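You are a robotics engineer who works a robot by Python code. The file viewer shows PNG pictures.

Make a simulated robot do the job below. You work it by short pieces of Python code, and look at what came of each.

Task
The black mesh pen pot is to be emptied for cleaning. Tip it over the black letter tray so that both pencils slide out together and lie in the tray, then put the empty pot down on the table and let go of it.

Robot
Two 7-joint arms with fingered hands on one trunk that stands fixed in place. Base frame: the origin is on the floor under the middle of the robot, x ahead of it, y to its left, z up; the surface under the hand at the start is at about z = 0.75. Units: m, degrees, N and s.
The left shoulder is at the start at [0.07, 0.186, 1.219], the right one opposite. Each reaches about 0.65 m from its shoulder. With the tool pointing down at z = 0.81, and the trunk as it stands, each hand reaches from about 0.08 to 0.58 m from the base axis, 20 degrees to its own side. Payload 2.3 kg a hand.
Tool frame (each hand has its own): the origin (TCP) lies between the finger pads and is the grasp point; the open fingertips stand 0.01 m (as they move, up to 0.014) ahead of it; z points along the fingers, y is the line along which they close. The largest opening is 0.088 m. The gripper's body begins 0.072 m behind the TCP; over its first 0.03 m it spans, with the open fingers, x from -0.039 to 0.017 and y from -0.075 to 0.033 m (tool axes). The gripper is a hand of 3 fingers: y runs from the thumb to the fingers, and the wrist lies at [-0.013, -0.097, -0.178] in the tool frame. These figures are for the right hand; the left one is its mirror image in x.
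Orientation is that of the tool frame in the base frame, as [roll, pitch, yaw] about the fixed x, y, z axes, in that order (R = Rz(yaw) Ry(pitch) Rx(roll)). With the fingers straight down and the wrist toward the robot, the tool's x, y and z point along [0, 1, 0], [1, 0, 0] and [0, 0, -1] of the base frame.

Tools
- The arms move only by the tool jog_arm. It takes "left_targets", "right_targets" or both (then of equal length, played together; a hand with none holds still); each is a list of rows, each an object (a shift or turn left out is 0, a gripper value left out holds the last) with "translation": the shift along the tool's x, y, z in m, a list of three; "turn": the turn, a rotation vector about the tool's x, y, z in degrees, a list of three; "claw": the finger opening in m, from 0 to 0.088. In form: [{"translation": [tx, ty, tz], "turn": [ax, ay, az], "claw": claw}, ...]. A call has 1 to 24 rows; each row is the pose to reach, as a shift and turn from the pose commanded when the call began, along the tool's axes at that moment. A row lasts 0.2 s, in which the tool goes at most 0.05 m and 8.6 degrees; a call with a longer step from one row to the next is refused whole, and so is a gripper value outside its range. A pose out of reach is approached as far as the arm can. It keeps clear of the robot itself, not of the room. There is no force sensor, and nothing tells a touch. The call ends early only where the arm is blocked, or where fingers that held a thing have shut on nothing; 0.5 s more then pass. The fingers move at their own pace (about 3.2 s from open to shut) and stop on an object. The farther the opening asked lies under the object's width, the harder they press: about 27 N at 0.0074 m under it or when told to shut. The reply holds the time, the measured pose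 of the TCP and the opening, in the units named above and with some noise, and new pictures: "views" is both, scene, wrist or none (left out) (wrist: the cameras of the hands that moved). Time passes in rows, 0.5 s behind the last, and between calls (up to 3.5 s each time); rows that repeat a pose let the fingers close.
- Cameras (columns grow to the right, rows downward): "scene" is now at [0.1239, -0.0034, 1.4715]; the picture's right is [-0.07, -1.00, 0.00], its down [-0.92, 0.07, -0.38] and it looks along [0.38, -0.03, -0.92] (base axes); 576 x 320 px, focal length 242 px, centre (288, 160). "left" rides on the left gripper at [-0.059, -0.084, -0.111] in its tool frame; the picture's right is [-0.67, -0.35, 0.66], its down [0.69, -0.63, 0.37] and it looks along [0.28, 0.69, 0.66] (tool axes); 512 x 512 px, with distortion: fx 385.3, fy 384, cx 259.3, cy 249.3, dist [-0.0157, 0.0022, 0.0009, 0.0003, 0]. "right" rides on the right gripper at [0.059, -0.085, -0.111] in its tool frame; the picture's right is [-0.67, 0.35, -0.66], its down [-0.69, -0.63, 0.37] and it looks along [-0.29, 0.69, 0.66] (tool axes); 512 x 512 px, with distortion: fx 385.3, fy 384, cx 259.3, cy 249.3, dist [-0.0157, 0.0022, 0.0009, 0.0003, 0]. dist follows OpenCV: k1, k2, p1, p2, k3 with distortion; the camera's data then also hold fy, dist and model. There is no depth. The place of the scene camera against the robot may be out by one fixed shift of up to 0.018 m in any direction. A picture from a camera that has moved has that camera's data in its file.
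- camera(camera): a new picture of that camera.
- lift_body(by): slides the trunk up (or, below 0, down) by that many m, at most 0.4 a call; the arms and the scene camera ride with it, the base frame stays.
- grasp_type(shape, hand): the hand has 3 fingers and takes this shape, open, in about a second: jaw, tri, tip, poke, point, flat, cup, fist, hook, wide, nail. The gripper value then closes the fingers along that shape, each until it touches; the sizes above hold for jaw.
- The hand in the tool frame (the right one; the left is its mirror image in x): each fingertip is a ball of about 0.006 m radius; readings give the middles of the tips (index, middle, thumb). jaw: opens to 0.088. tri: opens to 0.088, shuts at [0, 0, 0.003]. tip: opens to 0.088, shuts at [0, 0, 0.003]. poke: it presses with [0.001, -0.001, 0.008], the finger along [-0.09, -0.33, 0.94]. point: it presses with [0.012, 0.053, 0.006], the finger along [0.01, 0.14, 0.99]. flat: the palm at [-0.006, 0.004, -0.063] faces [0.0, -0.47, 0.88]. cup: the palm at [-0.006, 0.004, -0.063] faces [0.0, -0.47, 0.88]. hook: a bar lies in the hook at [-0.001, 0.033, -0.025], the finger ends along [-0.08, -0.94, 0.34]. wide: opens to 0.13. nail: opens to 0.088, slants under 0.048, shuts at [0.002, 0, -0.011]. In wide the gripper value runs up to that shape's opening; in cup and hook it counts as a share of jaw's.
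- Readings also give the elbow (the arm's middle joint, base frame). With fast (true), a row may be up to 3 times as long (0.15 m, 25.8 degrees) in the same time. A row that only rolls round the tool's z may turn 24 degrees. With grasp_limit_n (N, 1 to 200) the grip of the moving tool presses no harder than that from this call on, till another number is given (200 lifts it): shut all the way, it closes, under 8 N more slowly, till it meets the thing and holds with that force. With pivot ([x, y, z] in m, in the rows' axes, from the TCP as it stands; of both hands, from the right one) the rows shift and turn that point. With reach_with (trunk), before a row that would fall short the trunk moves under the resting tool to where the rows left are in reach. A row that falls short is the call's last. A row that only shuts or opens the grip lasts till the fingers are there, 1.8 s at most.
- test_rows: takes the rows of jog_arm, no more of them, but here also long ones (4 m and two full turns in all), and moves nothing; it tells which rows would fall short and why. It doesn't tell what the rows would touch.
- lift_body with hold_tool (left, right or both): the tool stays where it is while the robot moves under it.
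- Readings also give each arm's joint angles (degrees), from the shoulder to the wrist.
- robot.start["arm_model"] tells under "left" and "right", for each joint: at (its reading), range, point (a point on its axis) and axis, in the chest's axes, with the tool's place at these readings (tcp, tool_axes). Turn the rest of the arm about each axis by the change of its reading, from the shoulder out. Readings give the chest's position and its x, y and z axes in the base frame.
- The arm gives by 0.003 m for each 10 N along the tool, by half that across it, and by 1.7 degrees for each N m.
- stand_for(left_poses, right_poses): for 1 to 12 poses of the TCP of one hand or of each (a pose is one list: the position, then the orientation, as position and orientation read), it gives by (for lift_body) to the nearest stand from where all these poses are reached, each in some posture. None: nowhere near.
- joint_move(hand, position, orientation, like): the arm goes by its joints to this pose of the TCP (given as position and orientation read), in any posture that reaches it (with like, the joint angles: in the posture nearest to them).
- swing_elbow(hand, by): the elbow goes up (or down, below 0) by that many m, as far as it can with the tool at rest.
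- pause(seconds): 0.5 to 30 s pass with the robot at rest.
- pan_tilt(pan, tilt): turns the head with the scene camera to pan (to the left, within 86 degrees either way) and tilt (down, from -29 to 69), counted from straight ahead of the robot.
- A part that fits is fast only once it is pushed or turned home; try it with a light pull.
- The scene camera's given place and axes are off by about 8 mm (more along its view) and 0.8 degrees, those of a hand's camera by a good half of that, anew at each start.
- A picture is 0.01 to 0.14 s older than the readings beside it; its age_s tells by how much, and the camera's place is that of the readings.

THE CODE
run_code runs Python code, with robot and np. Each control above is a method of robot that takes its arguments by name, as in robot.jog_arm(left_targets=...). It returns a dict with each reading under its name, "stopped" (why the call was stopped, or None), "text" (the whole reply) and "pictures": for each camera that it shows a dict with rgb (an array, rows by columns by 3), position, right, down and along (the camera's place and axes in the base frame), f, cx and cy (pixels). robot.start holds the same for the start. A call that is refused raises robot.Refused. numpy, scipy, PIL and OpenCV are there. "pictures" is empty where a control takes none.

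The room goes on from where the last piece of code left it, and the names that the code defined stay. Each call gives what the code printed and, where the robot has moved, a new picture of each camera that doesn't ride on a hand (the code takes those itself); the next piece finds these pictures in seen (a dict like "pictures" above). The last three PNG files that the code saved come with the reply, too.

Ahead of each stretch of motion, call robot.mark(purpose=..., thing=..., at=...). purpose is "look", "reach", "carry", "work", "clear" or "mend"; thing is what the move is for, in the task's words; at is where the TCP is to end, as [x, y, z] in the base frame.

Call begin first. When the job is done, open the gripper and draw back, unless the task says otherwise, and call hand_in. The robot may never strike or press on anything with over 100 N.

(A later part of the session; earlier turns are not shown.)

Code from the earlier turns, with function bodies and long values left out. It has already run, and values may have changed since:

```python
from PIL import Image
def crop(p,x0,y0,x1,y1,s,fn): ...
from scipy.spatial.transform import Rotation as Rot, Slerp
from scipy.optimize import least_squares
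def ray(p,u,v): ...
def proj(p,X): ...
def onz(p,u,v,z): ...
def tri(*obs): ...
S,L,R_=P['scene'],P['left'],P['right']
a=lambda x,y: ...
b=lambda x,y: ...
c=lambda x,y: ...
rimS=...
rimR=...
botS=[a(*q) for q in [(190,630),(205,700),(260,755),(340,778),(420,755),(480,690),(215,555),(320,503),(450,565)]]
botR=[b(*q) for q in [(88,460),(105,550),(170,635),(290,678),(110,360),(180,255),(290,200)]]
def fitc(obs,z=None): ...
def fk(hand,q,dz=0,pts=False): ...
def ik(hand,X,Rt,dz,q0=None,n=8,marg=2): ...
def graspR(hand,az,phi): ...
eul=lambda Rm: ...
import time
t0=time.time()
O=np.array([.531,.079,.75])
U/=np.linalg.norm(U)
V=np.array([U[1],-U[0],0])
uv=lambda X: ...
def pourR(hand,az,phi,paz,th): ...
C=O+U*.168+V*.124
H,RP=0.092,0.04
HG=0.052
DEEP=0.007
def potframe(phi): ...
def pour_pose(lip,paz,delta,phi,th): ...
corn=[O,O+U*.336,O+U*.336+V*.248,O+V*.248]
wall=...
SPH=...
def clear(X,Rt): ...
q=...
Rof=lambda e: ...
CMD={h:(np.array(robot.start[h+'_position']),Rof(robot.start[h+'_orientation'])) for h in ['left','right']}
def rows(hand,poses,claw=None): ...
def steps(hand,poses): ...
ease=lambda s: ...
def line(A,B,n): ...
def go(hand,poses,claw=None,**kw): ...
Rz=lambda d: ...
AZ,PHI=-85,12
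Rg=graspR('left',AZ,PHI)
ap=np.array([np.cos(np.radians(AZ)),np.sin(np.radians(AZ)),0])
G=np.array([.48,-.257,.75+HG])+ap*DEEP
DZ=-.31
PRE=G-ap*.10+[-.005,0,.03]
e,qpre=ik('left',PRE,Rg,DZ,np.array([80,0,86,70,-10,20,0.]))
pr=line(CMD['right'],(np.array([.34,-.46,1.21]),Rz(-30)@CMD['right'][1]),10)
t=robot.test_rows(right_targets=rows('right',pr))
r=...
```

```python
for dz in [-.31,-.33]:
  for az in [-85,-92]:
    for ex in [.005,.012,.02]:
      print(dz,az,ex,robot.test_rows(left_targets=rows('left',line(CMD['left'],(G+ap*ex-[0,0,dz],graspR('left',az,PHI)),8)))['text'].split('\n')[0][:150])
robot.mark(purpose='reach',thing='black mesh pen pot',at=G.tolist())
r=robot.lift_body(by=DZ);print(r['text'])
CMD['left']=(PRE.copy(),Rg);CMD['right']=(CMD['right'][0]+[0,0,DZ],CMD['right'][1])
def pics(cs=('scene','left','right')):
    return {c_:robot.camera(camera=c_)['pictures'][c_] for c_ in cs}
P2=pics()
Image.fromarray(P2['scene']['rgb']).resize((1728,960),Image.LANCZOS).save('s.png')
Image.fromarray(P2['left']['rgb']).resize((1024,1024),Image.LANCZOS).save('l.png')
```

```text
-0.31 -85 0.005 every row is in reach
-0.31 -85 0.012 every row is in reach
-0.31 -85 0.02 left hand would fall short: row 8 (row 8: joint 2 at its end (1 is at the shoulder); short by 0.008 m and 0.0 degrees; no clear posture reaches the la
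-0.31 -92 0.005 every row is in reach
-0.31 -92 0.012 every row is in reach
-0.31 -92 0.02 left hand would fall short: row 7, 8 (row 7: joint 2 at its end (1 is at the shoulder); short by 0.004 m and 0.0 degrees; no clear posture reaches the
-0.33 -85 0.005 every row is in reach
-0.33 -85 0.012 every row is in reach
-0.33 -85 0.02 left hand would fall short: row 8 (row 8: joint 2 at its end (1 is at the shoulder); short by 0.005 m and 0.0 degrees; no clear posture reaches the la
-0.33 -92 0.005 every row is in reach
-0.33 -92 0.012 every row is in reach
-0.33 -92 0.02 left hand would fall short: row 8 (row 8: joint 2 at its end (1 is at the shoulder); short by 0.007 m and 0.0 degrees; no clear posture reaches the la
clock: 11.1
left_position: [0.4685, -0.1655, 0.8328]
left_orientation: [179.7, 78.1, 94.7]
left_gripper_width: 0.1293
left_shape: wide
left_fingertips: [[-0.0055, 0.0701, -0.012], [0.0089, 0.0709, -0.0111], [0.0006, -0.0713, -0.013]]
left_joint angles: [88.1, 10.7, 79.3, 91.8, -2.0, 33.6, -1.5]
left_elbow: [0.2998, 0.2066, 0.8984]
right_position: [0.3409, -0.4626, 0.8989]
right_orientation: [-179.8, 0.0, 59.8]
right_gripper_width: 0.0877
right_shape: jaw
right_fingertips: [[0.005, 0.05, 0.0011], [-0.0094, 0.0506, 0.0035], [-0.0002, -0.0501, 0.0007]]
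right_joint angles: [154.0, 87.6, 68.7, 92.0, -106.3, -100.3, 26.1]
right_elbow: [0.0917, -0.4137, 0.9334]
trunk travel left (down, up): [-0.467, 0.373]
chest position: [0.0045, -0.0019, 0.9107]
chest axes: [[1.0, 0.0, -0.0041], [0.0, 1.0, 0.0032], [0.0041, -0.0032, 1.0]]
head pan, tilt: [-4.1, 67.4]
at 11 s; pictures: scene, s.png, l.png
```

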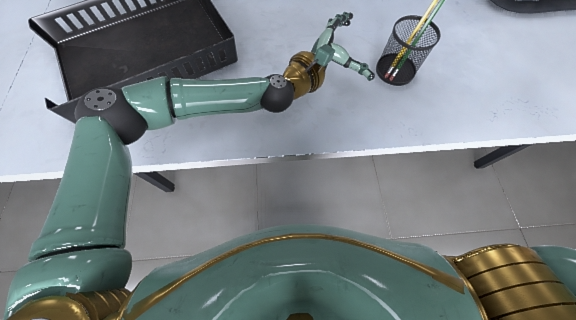

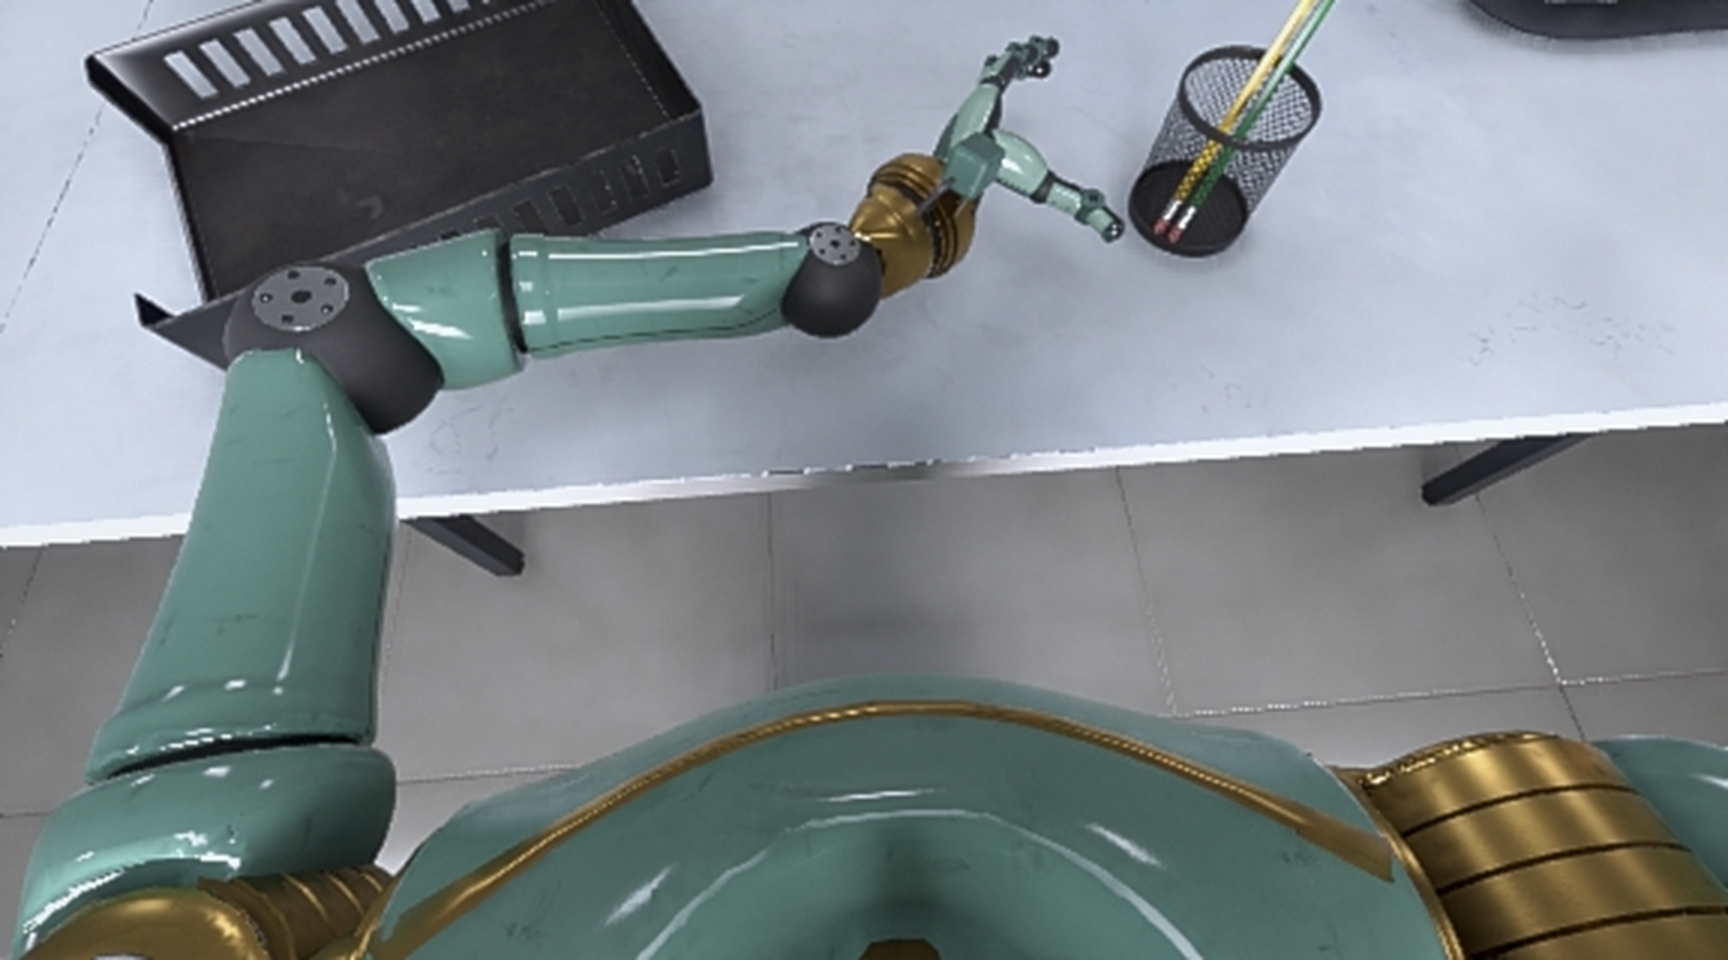

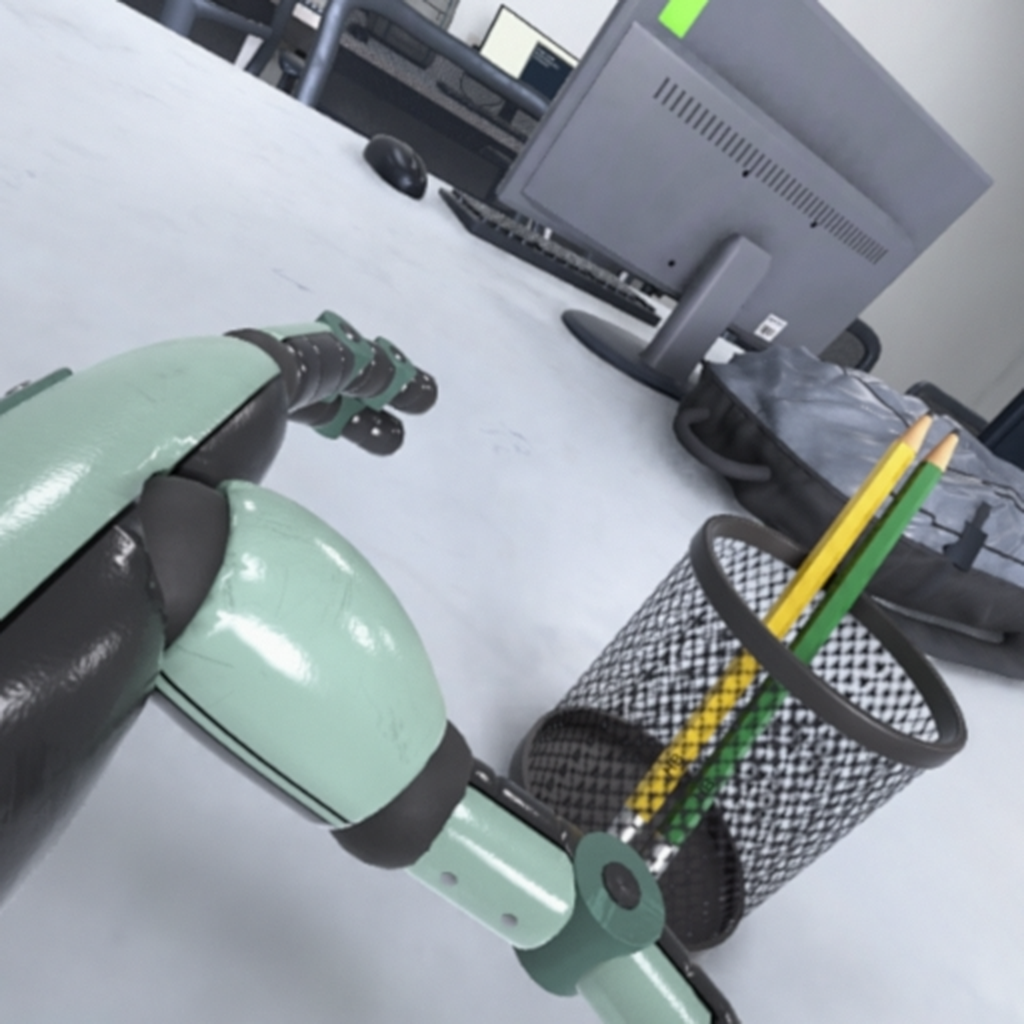

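```python
S2,L2=P2['scene'],P2['left']
l=lambda x,y:(x/2-.5,y/2-.5); s3=lambda x,y:(x/3-.5,y/3-.5)
rimL=[l(*q) for q in [(702,545),(722,524),(775,543),(885,620),(930,675),(955,725),(935,753),(880,735),(820,697),(765,648),(718,590)]]
botL=[l(*q) for q in [(513,770),(530,730),(720,942),(700,950)]]
rimS2=[s3(*q) for q in [(1238,50),(1198,62),(1184,95),(1205,130),(1265,146),(1305,132),(1317,102),(1300,72)]]
botS2=[s3(*q) for q in [(1129,205),(1145,238),(1195,256),(1230,246),(1247,222)]]
print('rim L+R',fitc([(L2,rimL),(R_,rimR)]))
def fitc2(obs,x0):
    def res(q): return [np.linalg.norm(onz(p,*w,q[3])[:2]-q[:2])-q[2] for p,l_ in obs for w in l_]
    r=least_squares(res,x0);return r.x,np.std(r.fun)
x0=[.48,-.257,.04,.84]
print('rim L+R',fitc2([(L2,rimL),(R_,rimR)],x0));print('rim L+S2',fitc2([(L2,rimL),(S2,rimS2)],x0));print('rim S+S2',fitc2([(S,rimS),(S2,rimS2)],x0))
x0=[.48,-.257,.04,.75]
print('bot L+R',fitc2([(L2,botL),(R_,botR)],x0));print('bot L+S2',fitc2([(L2,botL),(S2,botS2)],x0));print('bot S+S2',fitc2([(S,botS),(S2,botS2)],x0))
print('tipY',tri((S,*a(632,150)),(L2,*l(930,414))),'tipG',tri((S,*a(672,170)),(L2,*l(957,431))))
Xm,Rm=np.array(r['left_position']),Rof(r['left_orientation'])
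tips=Xm+np.array(r['left_fingertips'])@Rm.T
print(proj(S2,tips)*3+1.5,proj(L2,tips)*2+1)
for n,q,q2 in [('nr top',(1115,490),(700,106)),('nr bot',(1122,578),(711,183)),('fl top',(78,390),(88,60)),('nl top',(268,900),(150,327)),('fl bot',(185,462),(174,129))]:
    print(n,tri((S,*c(*q)),(S2,*s3(*q2))))
```

```text
rim L+R (array([ 0.4787, -0.2549,  0.0397,  0.8457]), np.float64(0.0014099015251865961))
rim L+R (array([ 0.4787, -0.2549,  0.0397,  0.8457]), np.float64(0.0014099015251869931))
rim L+S2 (array([ 0.4906, -0.27  ,  0.0425,  0.8398]), np.float64(0.002517543071934266))
rim S+S2 (array([ 0.4755, -0.2582,  0.0389,  0.8553]), np.float64(0.0005945104941425658))
bot L+R (array([ 0.4795, -0.255 ,  0.0406,  0.753 ]), np.float64(0.001324207564815222))
bot L+S2 (array([ 0.4896, -0.2675,  0.0434,  0.7492]), np.float64(0.0015150458586440474))
bot S+S2 (array([ 0.4767, -0.2586,  0.0412,  0.7643]), np.float64(0.0009621095368255789))
tipY (array([ 0.5358, -0.3045,  0.8981]), [0.0008, 0.0008]) tipG (array([ 0.5295, -0.3125,  0.8985]), [0.001, 0.001])
[[1041.3482   55.5271]
 [1033.0534   75.2844]
 [1097.4941  238.7478]] [[ 420.1106  390.3463]
 [ 385.8253  431.7816]
 [ 689.2676 1049.3229]]
nr top (array([0.5281, 0.0709, 0.8252]), [0.0016, 0.0016])
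nr bot (array([0.5224, 0.0756, 0.7665]), [0.0017, 0.0017])
fl top (array([0.6075, 0.4834, 0.82  ]), [0.0012, 0.0012])
nl top (array([0.3836, 0.3747, 0.8223]), [0.0018, 0.0018])
fl bot (array([0.6081, 0.4744, 0.7637]), [0.0002, 0.0002])
at 11 s; pictures: none, as the robot has not moved
```

```python
G=np.array([.4805,-.2575,.804])+ap*DEEP
pp=line(CMD['left'],(G,Rg),9)
t=robot.test_rows(left_targets=rows('left',pp));print(t['text'])
robot.mark(purpose='reach',thing='black mesh pen pot',at=G.tolist())
r=go('left',pp,claw=[None]*5+[.124,.117,.11,.104],views='both');print(r['text'])
P3=r['pictures']
crop(P3['scene'],300,0,480,130,7,'s.png')
Image.fromarray(P3['left']['rgb']).resize((1024,1024),Image.LANCZOS).save('l.png')
```

```text
every row is in reach
left fingertips at the last pose, as now bent (base frame): [[0.55, -0.248, 0.811], [0.551, -0.246, 0.797], [0.409, -0.258, 0.807]]
stopped None
clock: 14.1
left_position: [0.481, -0.2636, 0.8053]
left_orientation: [179.2, 78.1, 94.2]
left_gripper_width: 0.1077
left_shape: wide
left_fingertips: [[-0.0048, 0.0624, -0.0043], [0.0087, 0.0578, -0.0011], [0.0001, -0.062, -0.005]]
left_joint angles: [81.2, -17.8, 79.1, 52.5, -5.3, 23.6, 0.5]
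left_elbow: [0.2757, 0.0952, 0.8736]
right_position: [0.341, -0.4626, 0.8984]
right_orientation: [-179.8, 0.0, 59.8]
right_gripper_width: 0.0877
right_shape: jaw
right_fingertips: [[0.005, 0.05, 0.0011], [-0.0094, 0.0506, 0.0035], [-0.0002, -0.0501, 0.0007]]
right_joint angles: [153.9, 87.6, 68.7, 92.2, -106.3, -100.3, 26.4]
right_elbow: [0.0917, -0.4137, 0.9334]
left joints allow a turn about the tool's z of: [10.0, -20.0]
trunk travel left (down, up): [-0.467, 0.373]
chest position: [0.004, -0.0038, 0.9113]
chest axes: [[1.0, 0.0, -0.0041], [0.0, 1.0, 0.0041], [0.0041, -0.0041, 1.0]]
head pan, tilt: [-4.1, 67.4]
at 14 s; pictures: scene, s.png, l.png
```

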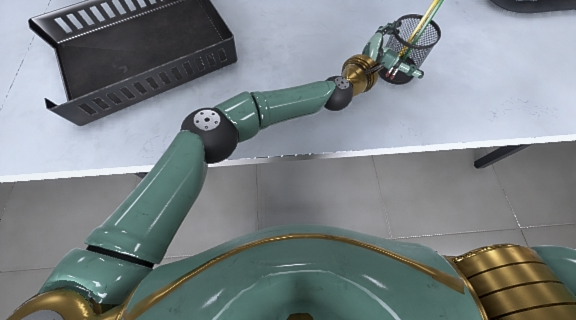

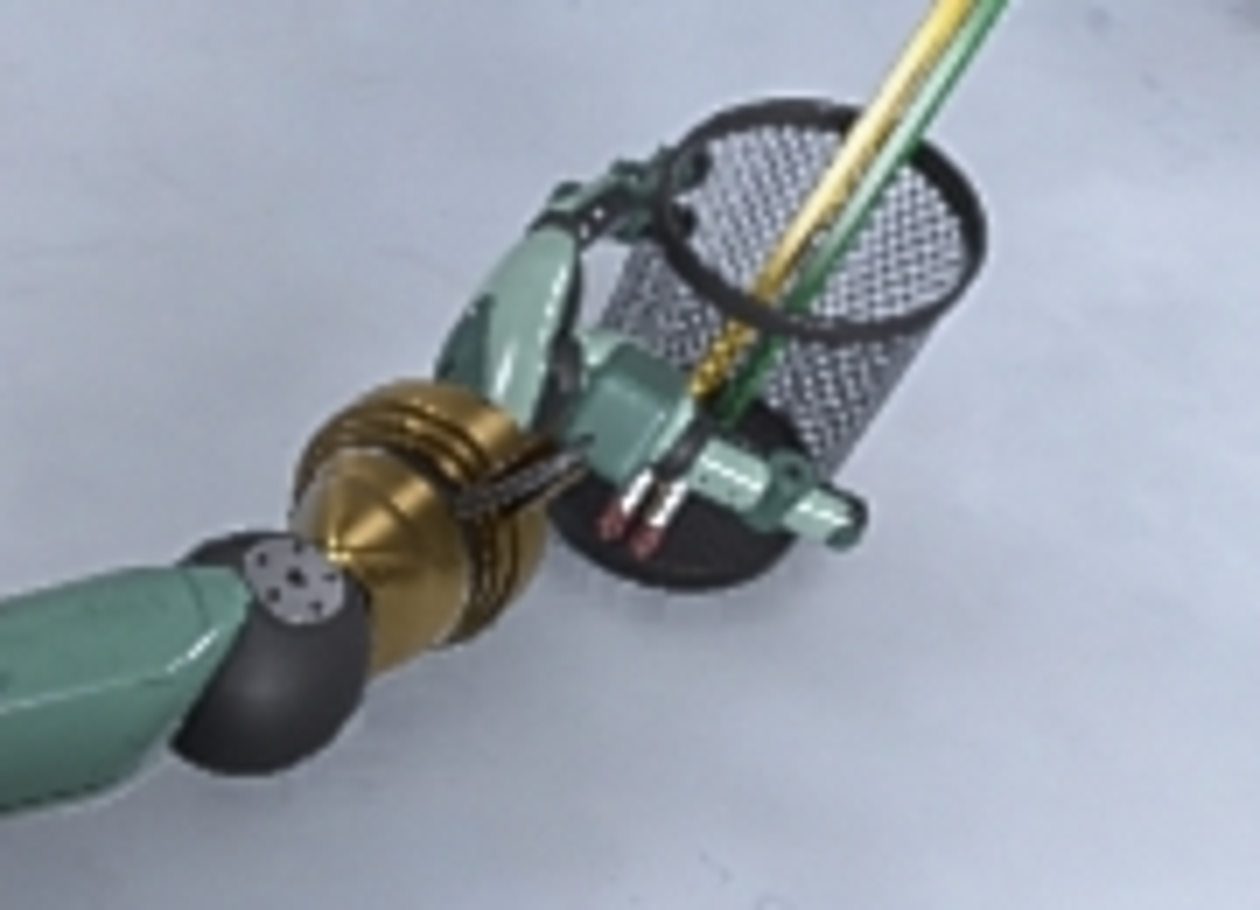

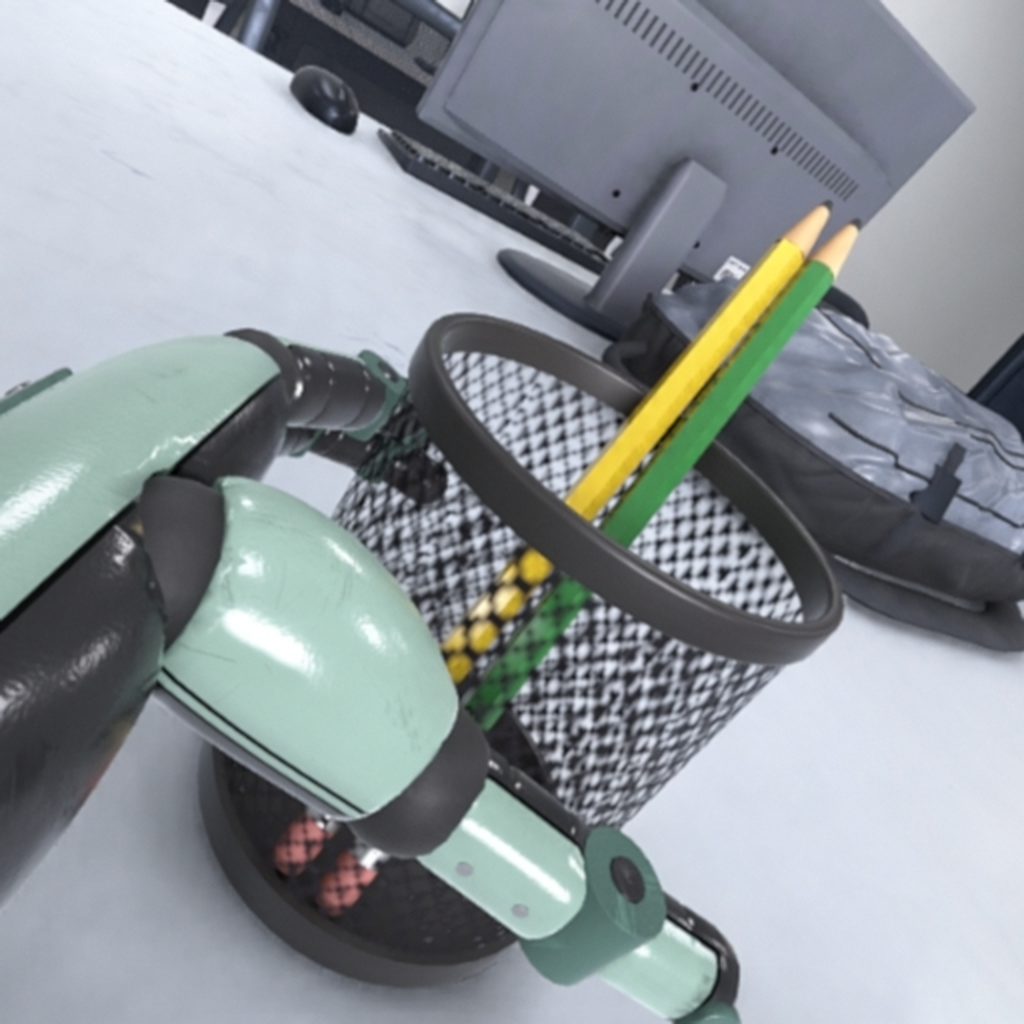

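```python
L3=P3['left']
rimL3=[l(*q) for q in [(422,365),(460,331),(530,345),(610,387),(760,503),(808,570),(820,615),(780,648),(690,622),(590,560),(500,487),(440,415)]]
botL3=[l(*q) for q in [(199,790),(215,860),(280,935),(390,984),(470,975)]]
x0=[.48,-.257,.04,.84]
for obs in [[(L3,rimL3),(L2,rimL)],[(L3,rimL3),(R_,rimR)],[(L3,rimL3),(L2,rimL),(R_,rimR)]]:
    f=fitc2(obs,x0);print(f, Rg.T@(np.r_[f[0][:2],.805]-r['left_position']))
print(fitc2([(L3,botL3),(L2,botL),(R_,botR)],[.48,-.257,.04,.75]))
print(tri((L3,*l(830,202)),(L2,*l(932,412))))
```

```text
(array([ 0.4807, -0.2549,  0.0393,  0.8453]), np.float64(0.0015094058926466416)) [ 0.0021  0.0004 -0.0085]
(array([ 0.4789, -0.2546,  0.0388,  0.8458]), np.float64(0.0013629819059513303)) [ 0.0022 -0.0013 -0.0089]
(array([ 0.4792, -0.2545,  0.0392,  0.8457]), np.float64(0.0015491152614178093)) [ 0.0022 -0.001  -0.0089]
(array([ 0.4786, -0.2529,  0.0404,  0.7616]), np.float64(0.001573360239470736))
(array([ 0.5337, -0.3001,  0.8991]), [0.0003, 0.0003])
at 14 s; pictures: none, as the robot has not moved
```

```python
robot.mark(purpose='reach',thing='black mesh pen pot',at=G.tolist())
r=go('left',[CMD['left']],claw=0.0,grasp_limit_n=15,views='both');print(r['text'])
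P4=pics(('scene','left'))
crop(P4['scene'],300,0,480,130,7,'s.png')
Image.fromarray(P4['left']['rgb']).resize((1024,1024),Image.LANCZOS).save('l.png')
```

```text
stopped None
clock: 16.2
left_position: [0.481, -0.2631, 0.8048]
left_orientation: [179.7, 78.1, 94.8]
left_gripper_width: 0.0819
left_shape: wide
left_fingertips: [[-0.0048, 0.0448, 0.0036], [0.0091, 0.0377, 0.0042], [-0.0009, -0.0524, 0.0003]]
left_joint angles: [81.1, -17.6, 79.2, 52.7, -5.5, 23.7, 0.5]
left_elbow: [0.2757, 0.0952, 0.8736]
right_position: [0.3409, -0.4606, 0.8984]
right_orientation: [-179.8, 0.0, 59.8]
right_gripper_width: 0.0877
right_shape: jaw
right_fingertips: [[0.005, 0.05, 0.0011], [-0.0094, 0.0506, 0.0035], [-0.0002, -0.0501, 0.0007]]
right_joint angles: [153.9, 87.6, 68.7, 92.2, -106.3, -100.2, 26.3]
right_elbow: [0.0917, -0.4137, 0.9334]
left joints allow a turn about the tool's z of: [10.0, -20.0]
trunk travel left (down, up): [-0.467, 0.373]
chest position: [0.0041, -0.0036, 0.9113]
chest axes: [[1.0, 0.0001, -0.0042], [-0.0001, 1.0, 0.004], [0.0042, -0.004, 1.0]]
head pan, tilt: [-4.1, 67.4]
at 16 s; pictures: scene, s.png, l.png
```

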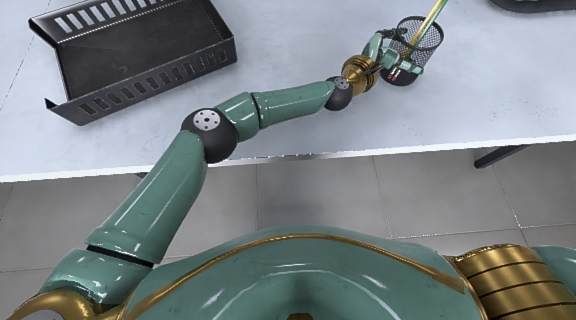

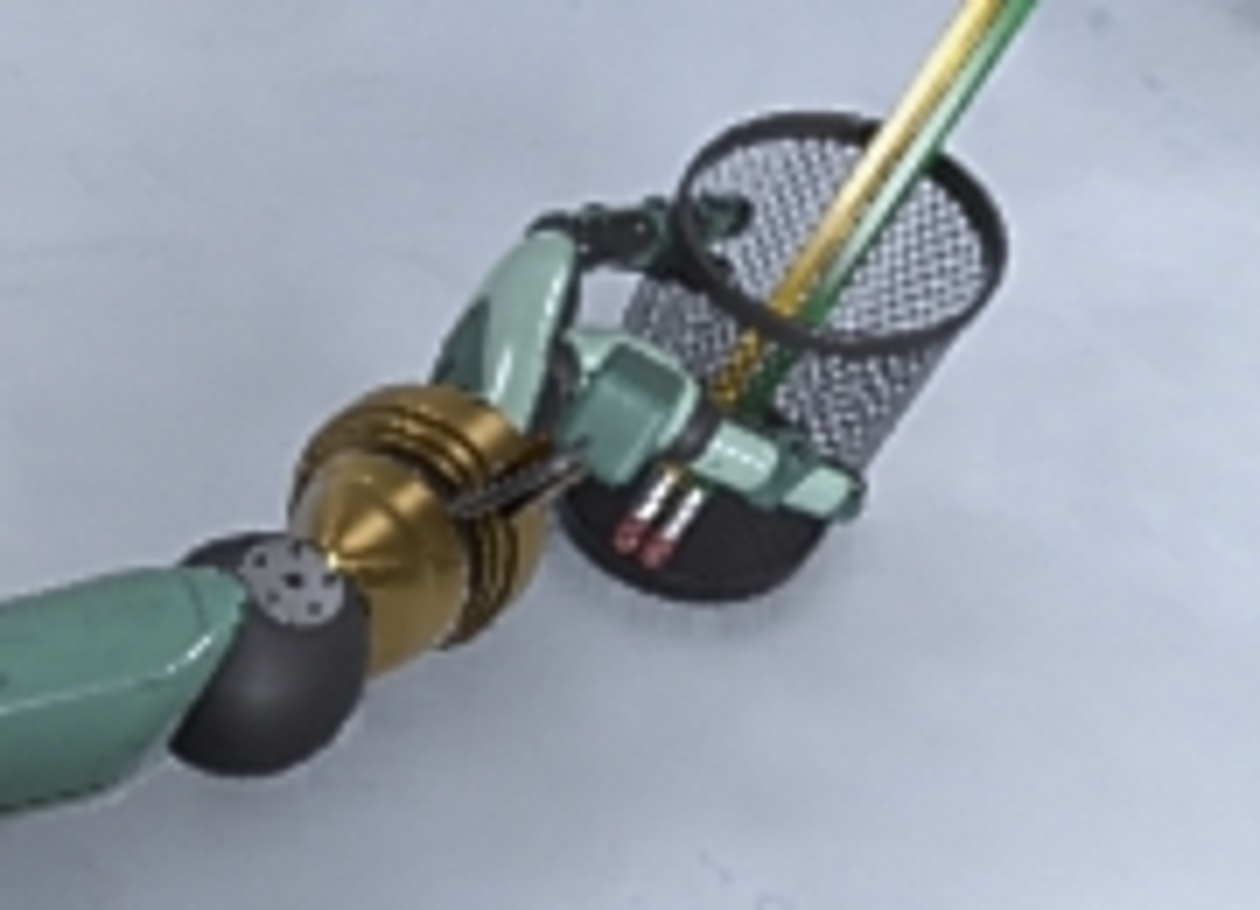

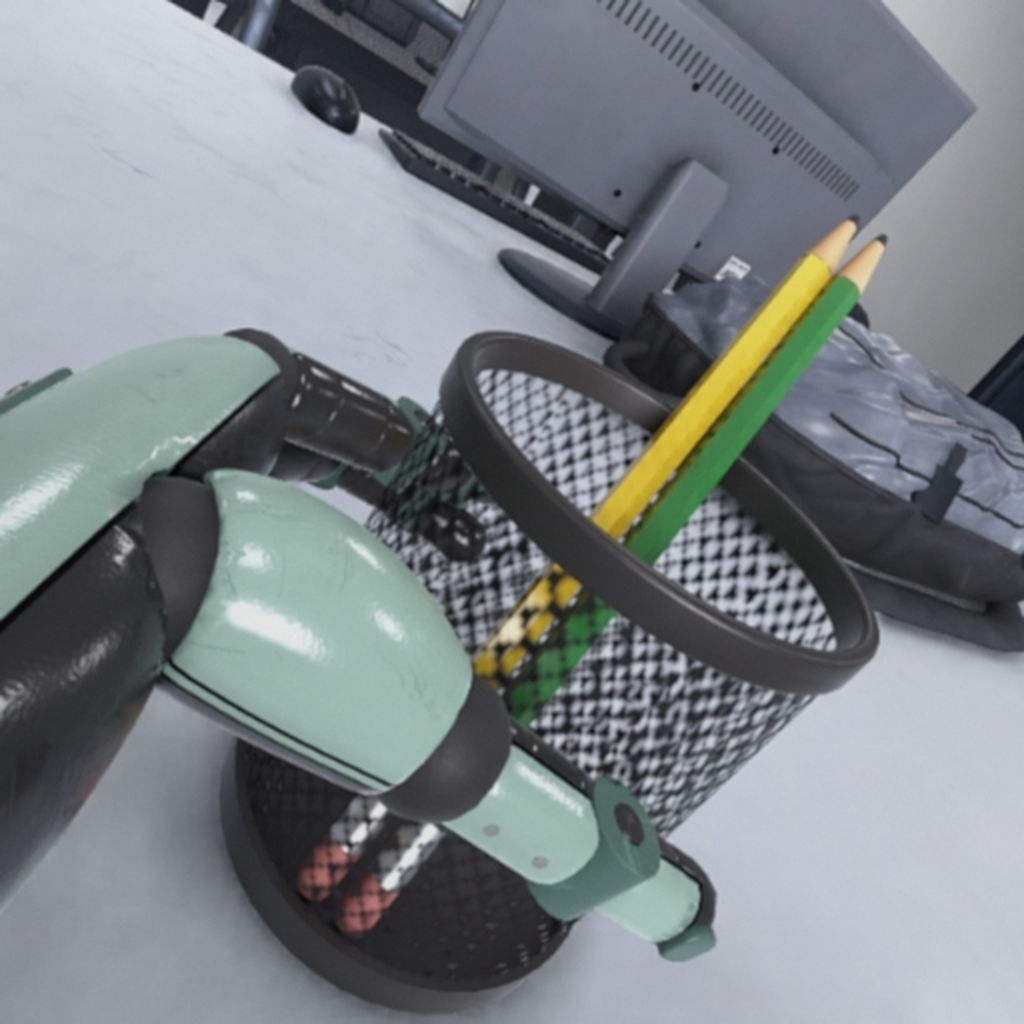

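```python
r=robot.camera(camera='left');print(r['text'])
L4=r['pictures']['left']
crop(L4,120,140,300,320,6,'l.png')
rimL4=[l(*q) for q in [(452,385),(490,350),(560,363),(640,405),(790,522),(842,590),(856,642),(815,678),(720,650),(620,588),(530,513),(470,438)]]
f=fitc([(L4,rimL4)],.8455);print(f,Rg.T@(np.r_[f[0][:2],.805]-[0.481, -0.2631, 0.8048]))
```

```text
taken
(array([ 0.4758, -0.2597,  0.0392,  0.8   ]), np.float64(0.0007857350985255396)) [ 0.0006 -0.0049 -0.0038]
at 16 s; pictures: l.png
```

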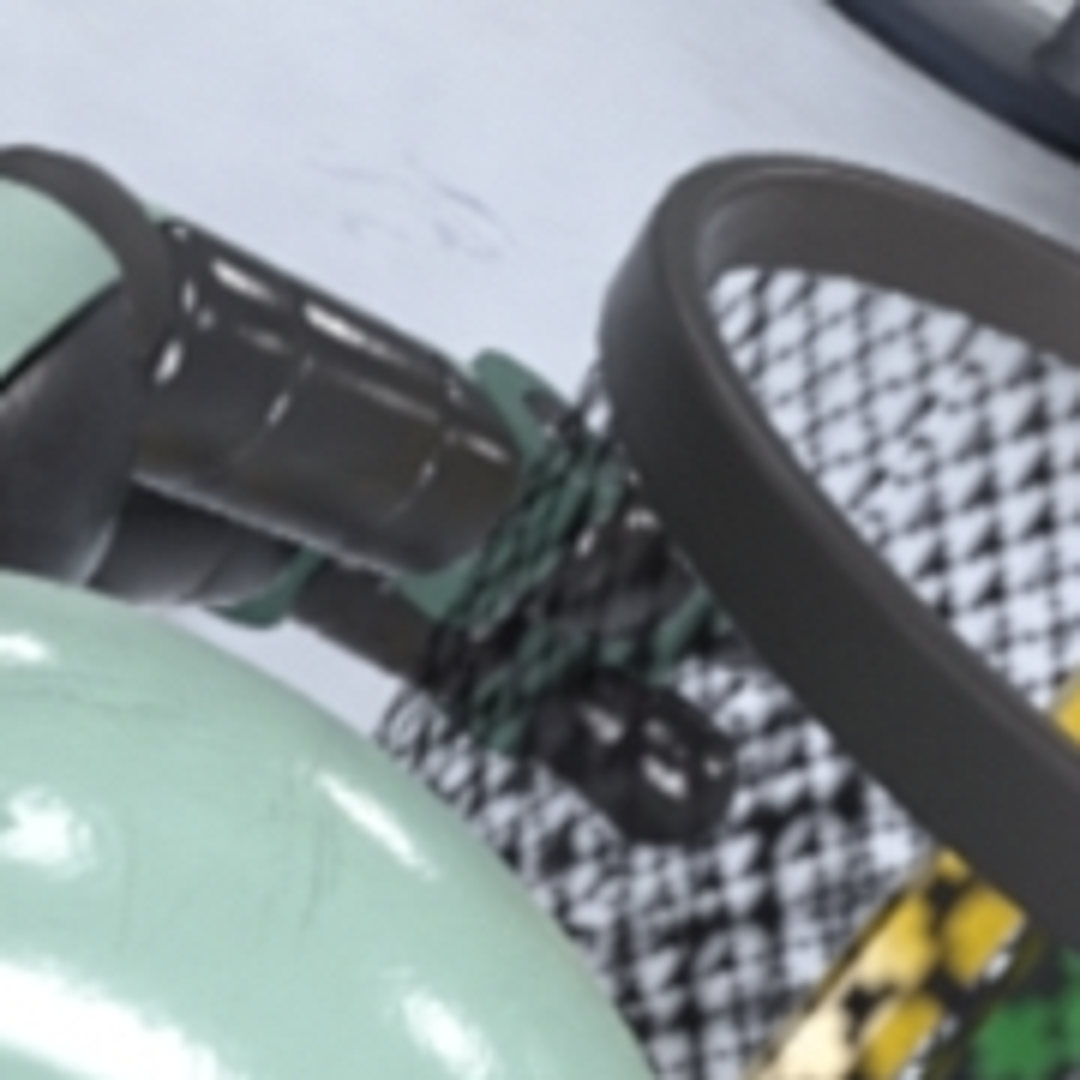

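```python
from scipy.interpolate import PchipInterpolator
H,HG=0.097,0.053
AT=Rg.T@[0,0,1.];CT=np.array([.0006,-.005,-.004])
def potframe(phi): return AT,CT
def bez(Ps,s):
    Ps=[np.array(p,float) for p in Ps]
    while len(Ps)>1: Ps=[p*(1-s)+q*s for p,q in zip(Ps,Ps[1:])]
    return Ps[0]
PAZ=-90;pd=np.array([np.cos(np.radians(PAZ)),np.sin(np.radians(PAZ)),0])
C=np.array([.569,.279,.752])
A=np.array([.53,.21,.915]);AZA=-52
n=18
carry=[(bez([G,G+[0,0,.13],[.50,-.08,.925],A],ease(s)),graspR('left',AZ+(AZA-AZ)*ease(s)**1.5,PHI)) for s in np.arange(1,n+1)/n]
B=pour_pose(C+[.004,0,.062]-pd*.02,PAZ,14,PHI,120)
n=22
def trap(s,k=.2):
    v=1/(1-k)
    return v*s*s/(2*k) if s<k else (1-v*(1-s)**2/(2*k) if s>1-k else v*(s-k/2))
tip=[]
for s in np.arange(1,n+1)/n:
    w=trap(s);th=120*w;de=(AZA-PAZ)+(14-(AZA-PAZ))*w**2.5
    tip.append((bez([A,[.535,.27,.915],[.55,.295,.90],B[0]],w),pourR('left',PAZ+de,PHI,PAZ,th)))
f=PchipInterpolator([0,.4,.75,1],[[-.02,.062,120],[-.04,.078,135],[-.09,.076,139],[-.125,.082,140]])
n=14
draw=[pour_pose(C+[.004,0,f(s)[1]]+pd*f(s)[0],PAZ,14-6*s,PHI,f(s)[2]) for s in np.arange(1,n+1)/n]
def potclear(X,Rt):
    ax=Rt@AT;cen=X+Rt@CT;e1=np.cross(ax,Rt[:,1]);e2=np.cross(ax,e1)
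    pts=np.array([cen+ax*h+.042*(e1*np.cos(t)+e2*np.sin(t)) for h in np.linspace(-HG,H-HG,5) for t in np.linspace(0,6.28,20)])
    return round(np.linalg.norm(pts[:,None]-wall[None],axis=2).min(),3),round(pts[:,2].min(),3)
q=np.array([81.1,-17.6,79.2,52.7,-5.5,23.7,.5])
for i,(X,Rt) in enumerate(carry+tip+draw):
    e,q=ik('left',X,Rt,DZ,q,n=1);J=fk('left',q,DZ,True)[2]
    if i%2: print(i,X.round(3),round(e,4),q.round(0),'el',J[3].round(2),'d',round(np.linalg.norm(J[5]-J[1]),3),clear(X,Rt),potclear(X,Rt))
print(steps('left',carry+tip+draw).max(0))
print(robot.test_rows(left_targets=rows('left',carry))['text'])
print(robot.test_rows(left_targets=rows('left',(carry+tip+draw)[2::3]))['text'])
```

```text
1 [ 0.481 -0.264  0.817] 0.0 [ 83. -19.  79.  51.  -0.  23.  -3.] el [0.28 0.09 0.88] d 0.417 ('w2', np.float64(0.029)) (np.float64(0.302), np.float64(0.764))
3 [ 0.482 -0.256  0.847] 0.0 [ 90. -16.  79.  58.   8.  27.  -5.] el [0.28 0.1  0.9 ] d 0.407 ('w2', np.float64(0.059)) (np.float64(0.294), np.float64(0.794))
5 [ 0.485 -0.229  0.879] 0.0 [97. -9. 79. 70. 15. 34. -6.] el [0.29 0.13 0.93] d 0.387 ('w2', np.float64(0.092)) (np.float64(0.267), np.float64(0.827))
7 [ 0.49  -0.174  0.904] 0.0 [102.   3.  80.  85.  18.  41.  -6.] el [0.3  0.18 0.95] d 0.355 ('w2', np.float64(0.116)) (np.float64(0.215), np.float64(0.851))
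9 [ 0.499 -0.092  0.917] 0.0 [107.  20.  78. 101.  19.  45.  -4.] el [0.28 0.24 0.97] d 0.315 ('w2', np.float64(0.129)) (np.float64(0.139), np.float64(0.864))
11 [0.509 0.007 0.92 ] 0.0 [112.  39.  72. 112.  18.  43.  -3.] el [0.25 0.31 0.98] d 0.284 ('body', np.float64(0.1)) (np.float64(0.059), np.float64(0.867))
13 [0.519 0.105 0.918] 0.0 [118.  55.  64. 115.  18.  34.  -7.] el [0.2  0.36 0.97] d 0.276 ('body', np.float64(0.077)) (np.float64(0.046), np.float64(0.866))
15 [0.527 0.181 0.916] 0.0 [122.  66.  59. 111.  21.  25. -14.] el [0.17 0.39 0.96] d 0.288 ('body', np.float64(0.066)) (np.float64(0.043), np.float64(0.863))
17 [0.53  0.21  0.915] 0.0 [124.  69.  56. 108.  23.  21. -17.] el [0.16 0.39 0.95] d 0.296 ('body', np.float64(0.064)) (np.float64(0.043), np.float64(0.862))
19 [0.53  0.215 0.915] 0.0 [129.  68.  51. 108.  25.  20. -21.] el [0.16 0.39 0.96] d 0.298 ('body', np.float64(0.067)) (np.float64(0.043), np.float64(0.86))
21 [0.532 0.228 0.915] 0.0 [138.  66.  41. 105.  32.  19. -31.] el [0.15 0.39 0.98] d 0.303 ('body', np.float64(0.075)) (np.float64(0.043), np.float64(0.854))
23 [0.535 0.244 0.913] 0.0 [149.  59.  28. 103.  36.  16. -41.] el [0.15 0.38 1.01] d 0.312 ('tht', np.float64(0.075)) (np.float64(0.05), np.float64(0.847))
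25 [0.538 0.259 0.91 ] 0.0 [154.  51.  18. 100.  37.  13. -47.] el [0.16 0.36 1.03] d 0.319 ('tht', np.float64(0.072)) (np.float64(0.062), np.float64(0.843))
27 [0.543 0.272 0.906] 0.0 [155.  43.  12.  97.  36.  11. -52.] el [0.16 0.34 1.05] d 0.327 ('tht', np.float64(0.072)) (np.float64(0.076), np.float64(0.841))
29 [0.548 0.283 0.901] 0.0 [155.  34.   6.  94.  36.   9. -56.] el [0.17 0.31 1.07] d 0.335 ('tht', np.float64(0.074)) (np.float64(0.084), np.float64(0.842))
31 [0.555 0.294 0.894] 0.0 [152.  24.   0.  90.  36.   7. -58.] el [0.19 0.28 1.08] d 0.343 ('tht', np.float64(0.079)) (np.float64(0.08), np.float64(0.845))
33 [0.562 0.303 0.887] 0.0 [148.  12.  -8.  86.  37.   4. -59.] el [0.21 0.23 1.09] d 0.353 ('tht', np.float64(0.086)) (np.float64(0.079), np.float64(0.843))
35 [0.57  0.311 0.878] 0.0 [141.  -3. -20.  80.  40.  -1. -57.] el [0.23 0.18 1.07] d 0.366 ('cam', np.float64(0.07)) (np.float64(0.083), np.float64(0.827))
37 [0.577 0.317 0.871] 0.0 [132. -14. -33.  75.  42.  -6. -51.] el [0.25 0.14 1.05] d 0.377 ('cam', np.float64(0.052)) (np.float64(0.079), np.float64(0.816))
39 [0.579 0.319 0.868] 0.0 [128. -17. -38.  73.  41.  -9. -48.] el [0.26 0.13 1.03] d 0.382 ('cam', np.float64(0.046)) (np.float64(0.077), np.float64(0.812))
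41 [0.579 0.316 0.879] 0.0 [127. -21. -41.  72.  20.  -9. -28.] el [0.26 0.12 1.03] d 0.382 ('cam', np.float64(0.044)) (np.float64(0.086), np.float64(0.821))
43 [0.579 0.319 0.886] 0.0 [127. -21. -39.  72. -17.  -9.   4.] el [0.26 0.12 1.03] d 0.384 ('cam', np.float64(0.041)) (np.float64(0.086), np.float64(0.827))
45 [0.579 0.326 0.887] 0.0 [126. -21. -40.  71. -26. -10.  11.] el [0.26 0.12 1.02] d 0.385 ('cam', np.float64(0.037)) (np.float64(0.084), np.float64(0.829))
47 [0.579 0.343 0.887] 0.0 [124. -19. -42.  70. -27.  -9.  11.] el [0.26 0.12 1.02] d 0.388 ('cam', np.float64(0.033)) (np.float64(0.076), np.float64(0.828))
49 [0.579 0.365 0.886] 0.0 [122. -16. -43.  68. -28.  -8.  10.] el [0.27 0.14 1.01] d 0.391 ('cam', np.float64(0.031)) (np.float64(0.067), np.float64(0.827))
51 [0.579 0.385 0.887] 0.0 [122. -13. -43.  65. -29.  -9.   8.] el [0.27 0.15 1.01] d 0.396 ('cam', np.float64(0.034)) (np.float64(0.059), np.float64(0.828))
53 [0.579 0.404 0.891] 0.0 [122.  -8. -42.  61. -31. -10.   5.] el [0.27 0.17 1.02] d 0.402 ('cam', np.float64(0.042)) (np.float64(0.051), np.float64(0.833))
[0.051  7.2606]
every row is in reach
left fingertips at the last pose, as now bent (base frame): [[0.569, 0.234, 0.919], [0.561, 0.232, 0.905], [0.489, 0.178, 0.915]]
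every row is in reach
left fingertips at the last pose, as now bent (base frame): [[0.624, 0.401, 0.889], [0.616, 0.408, 0.901], [0.527, 0.41, 0.887]]
at 16 s; pictures: scene
```

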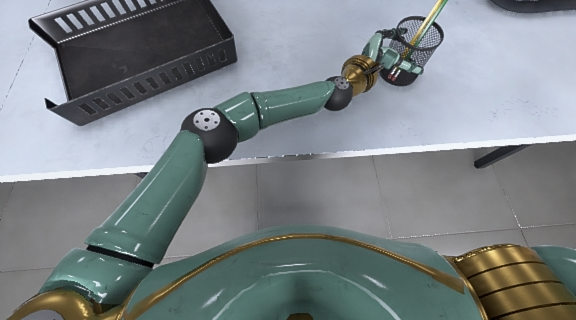

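```python
n=20
carry=[(bez([G,G+[0,0,.13],[.50,-.08,.925],A],ease(s)),graspR('left',AZ+(AZA-AZ)*ease(s)**1.5,PHI)) for s in np.arange(1,n+1)/n]
print(steps('left',carry).max(0))
robot.mark(purpose='carry',thing='black mesh pen pot',at=A.tolist())
r=go('left',carry);print(r['text'])
robot.mark(purpose='look',thing='black letter tray',at=A.tolist())
robot.pan_tilt(pan=12,tilt=45)
def show():
    p=pics(('scene','left'))
    Image.fromarray(p['scene']['rgb']).resize((1728,960),Image.LANCZOS).save('s.png')
    Image.fromarray(p['left']['rgb']).resize((1024,1024),Image.LANCZOS).save('l.png');return p
P5=show()
print(robot.test_rows(left_targets=rows('left',tip))['text'])
```

```text
[0.0461 2.8738]
stopped None
clock: 21.4
left_position: [0.5301, 0.2112, 0.9153]
left_orientation: [-179.2, 78.2, 128.9]
left_gripper_width: 0.0827
left_shape: wide
left_fingertips: [[-0.0043, 0.0438, 0.0039], [0.0091, 0.0377, 0.0042], [0.0, -0.0498, 0.0011]]
left_joint angles: [119.8, 71.0, 61.9, 109.6, 26.3, 22.6, -22.3]
left_elbow: [0.1563, 0.3964, 0.9441]
right_position: [0.3408, -0.4602, 0.8985]
right_orientation: [-179.8, 0.0, 59.8]
right_gripper_width: 0.0877
right_shape: jaw
right_fingertips: [[0.005, 0.05, 0.0011], [-0.0094, 0.0506, 0.0035], [-0.0002, -0.0501, 0.0007]]
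right_joint angles: [153.9, 87.5, 68.7, 91.2, -106.2, -100.0, 25.6]
right_elbow: [0.0928, -0.4135, 0.9346]
left joints allow a turn about the tool's z of: [20.0, -110.0]
trunk travel left (down, up): [-0.467, 0.373]
chest position: [0.0038, 0.0001, 0.909]
chest axes: [[1.0, 0.0, -0.0038], [0.0, 1.0, 0.0007], [0.0038, -0.0007, 1.0]]
head pan, tilt: [-4.1, 67.4]
every row is in reach
left fingertips at the last pose, as now bent (base frame): [[0.623, 0.312, 0.871], [0.616, 0.323, 0.88], [0.531, 0.326, 0.858]]
at 23 s; pictures: scene, s.png, l.png
```

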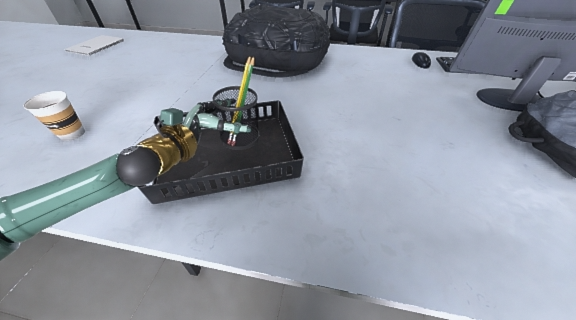

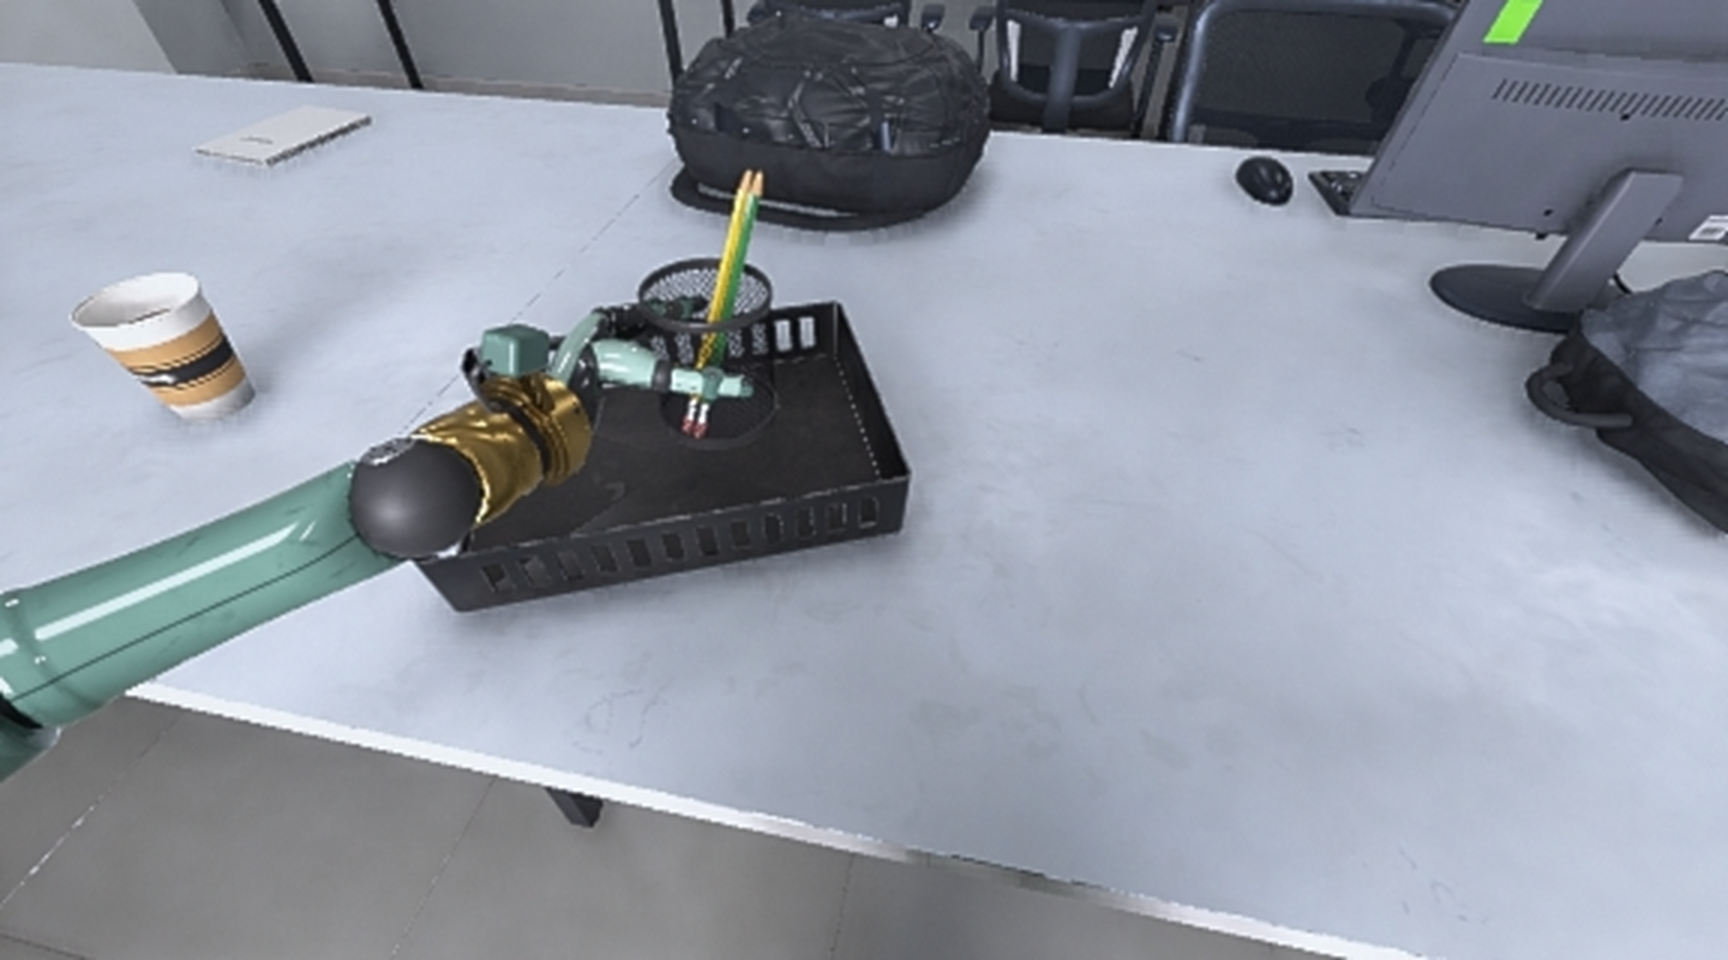

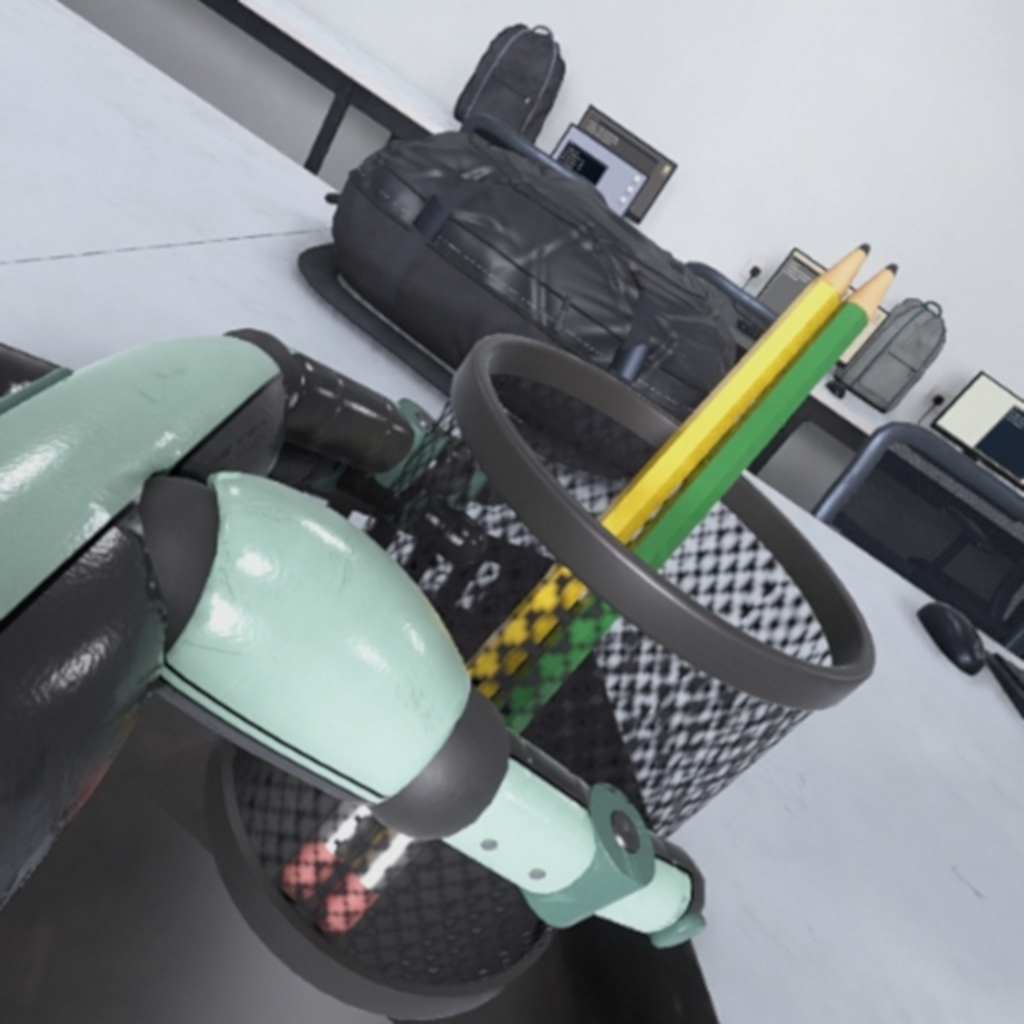

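```python
robot.mark(purpose='work',thing='black mesh pen pot over the black letter tray',at=B[0].tolist())
r=go('left',tip);print(r['text'])
P6=show()
print(robot.test_rows(left_targets=rows('left',draw))['text'])
```

```text
stopped None
clock: 27.4
left_position: [0.5791, 0.3187, 0.868]
left_orientation: [163.5, -41.7, 93.8]
left_gripper_width: 0.0831
left_shape: wide
left_fingertips: [[-0.0049, 0.044, 0.004], [0.0091, 0.0377, 0.0042], [-0.0003, -0.0501, 0.0011]]
left_joint angles: [136.8, 16.0, 12.3, 74.9, 78.3, 34.1, -131.3]
left_elbow: [0.2379, 0.2454, 1.0572]
right_position: [0.3408, -0.4605, 0.8984]
right_orientation: [-179.8, 0.0, 59.8]
right_gripper_width: 0.0877
right_shape: jaw
right_fingertips: [[0.005, 0.05, 0.0011], [-0.0094, 0.0506, 0.0035], [-0.0002, -0.0501, 0.0007]]
right_joint angles: [154.0, 87.6, 68.8, 91.5, -106.3, -100.2, 25.7]
right_elbow: [0.0928, -0.4135, 0.9346]
left joints allow a turn about the tool's z of: [10.0, -70.0]
trunk travel left (down, up): [-0.467, 0.373]
chest position: [0.0045, -0.0017, 0.9088]
chest axes: [[1.0, 0.0, -0.0047], [0.0, 1.0, 0.0016], [0.0047, -0.0016, 1.0]]
head pan, tilt: [11.9, 45.1]
every row is in reach
left fingertips at the last pose, as now bent (base frame): [[0.623, 0.401, 0.889], [0.616, 0.408, 0.901], [0.529, 0.41, 0.887]]
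at 28 s; pictures: scene, s.png, l.png
```

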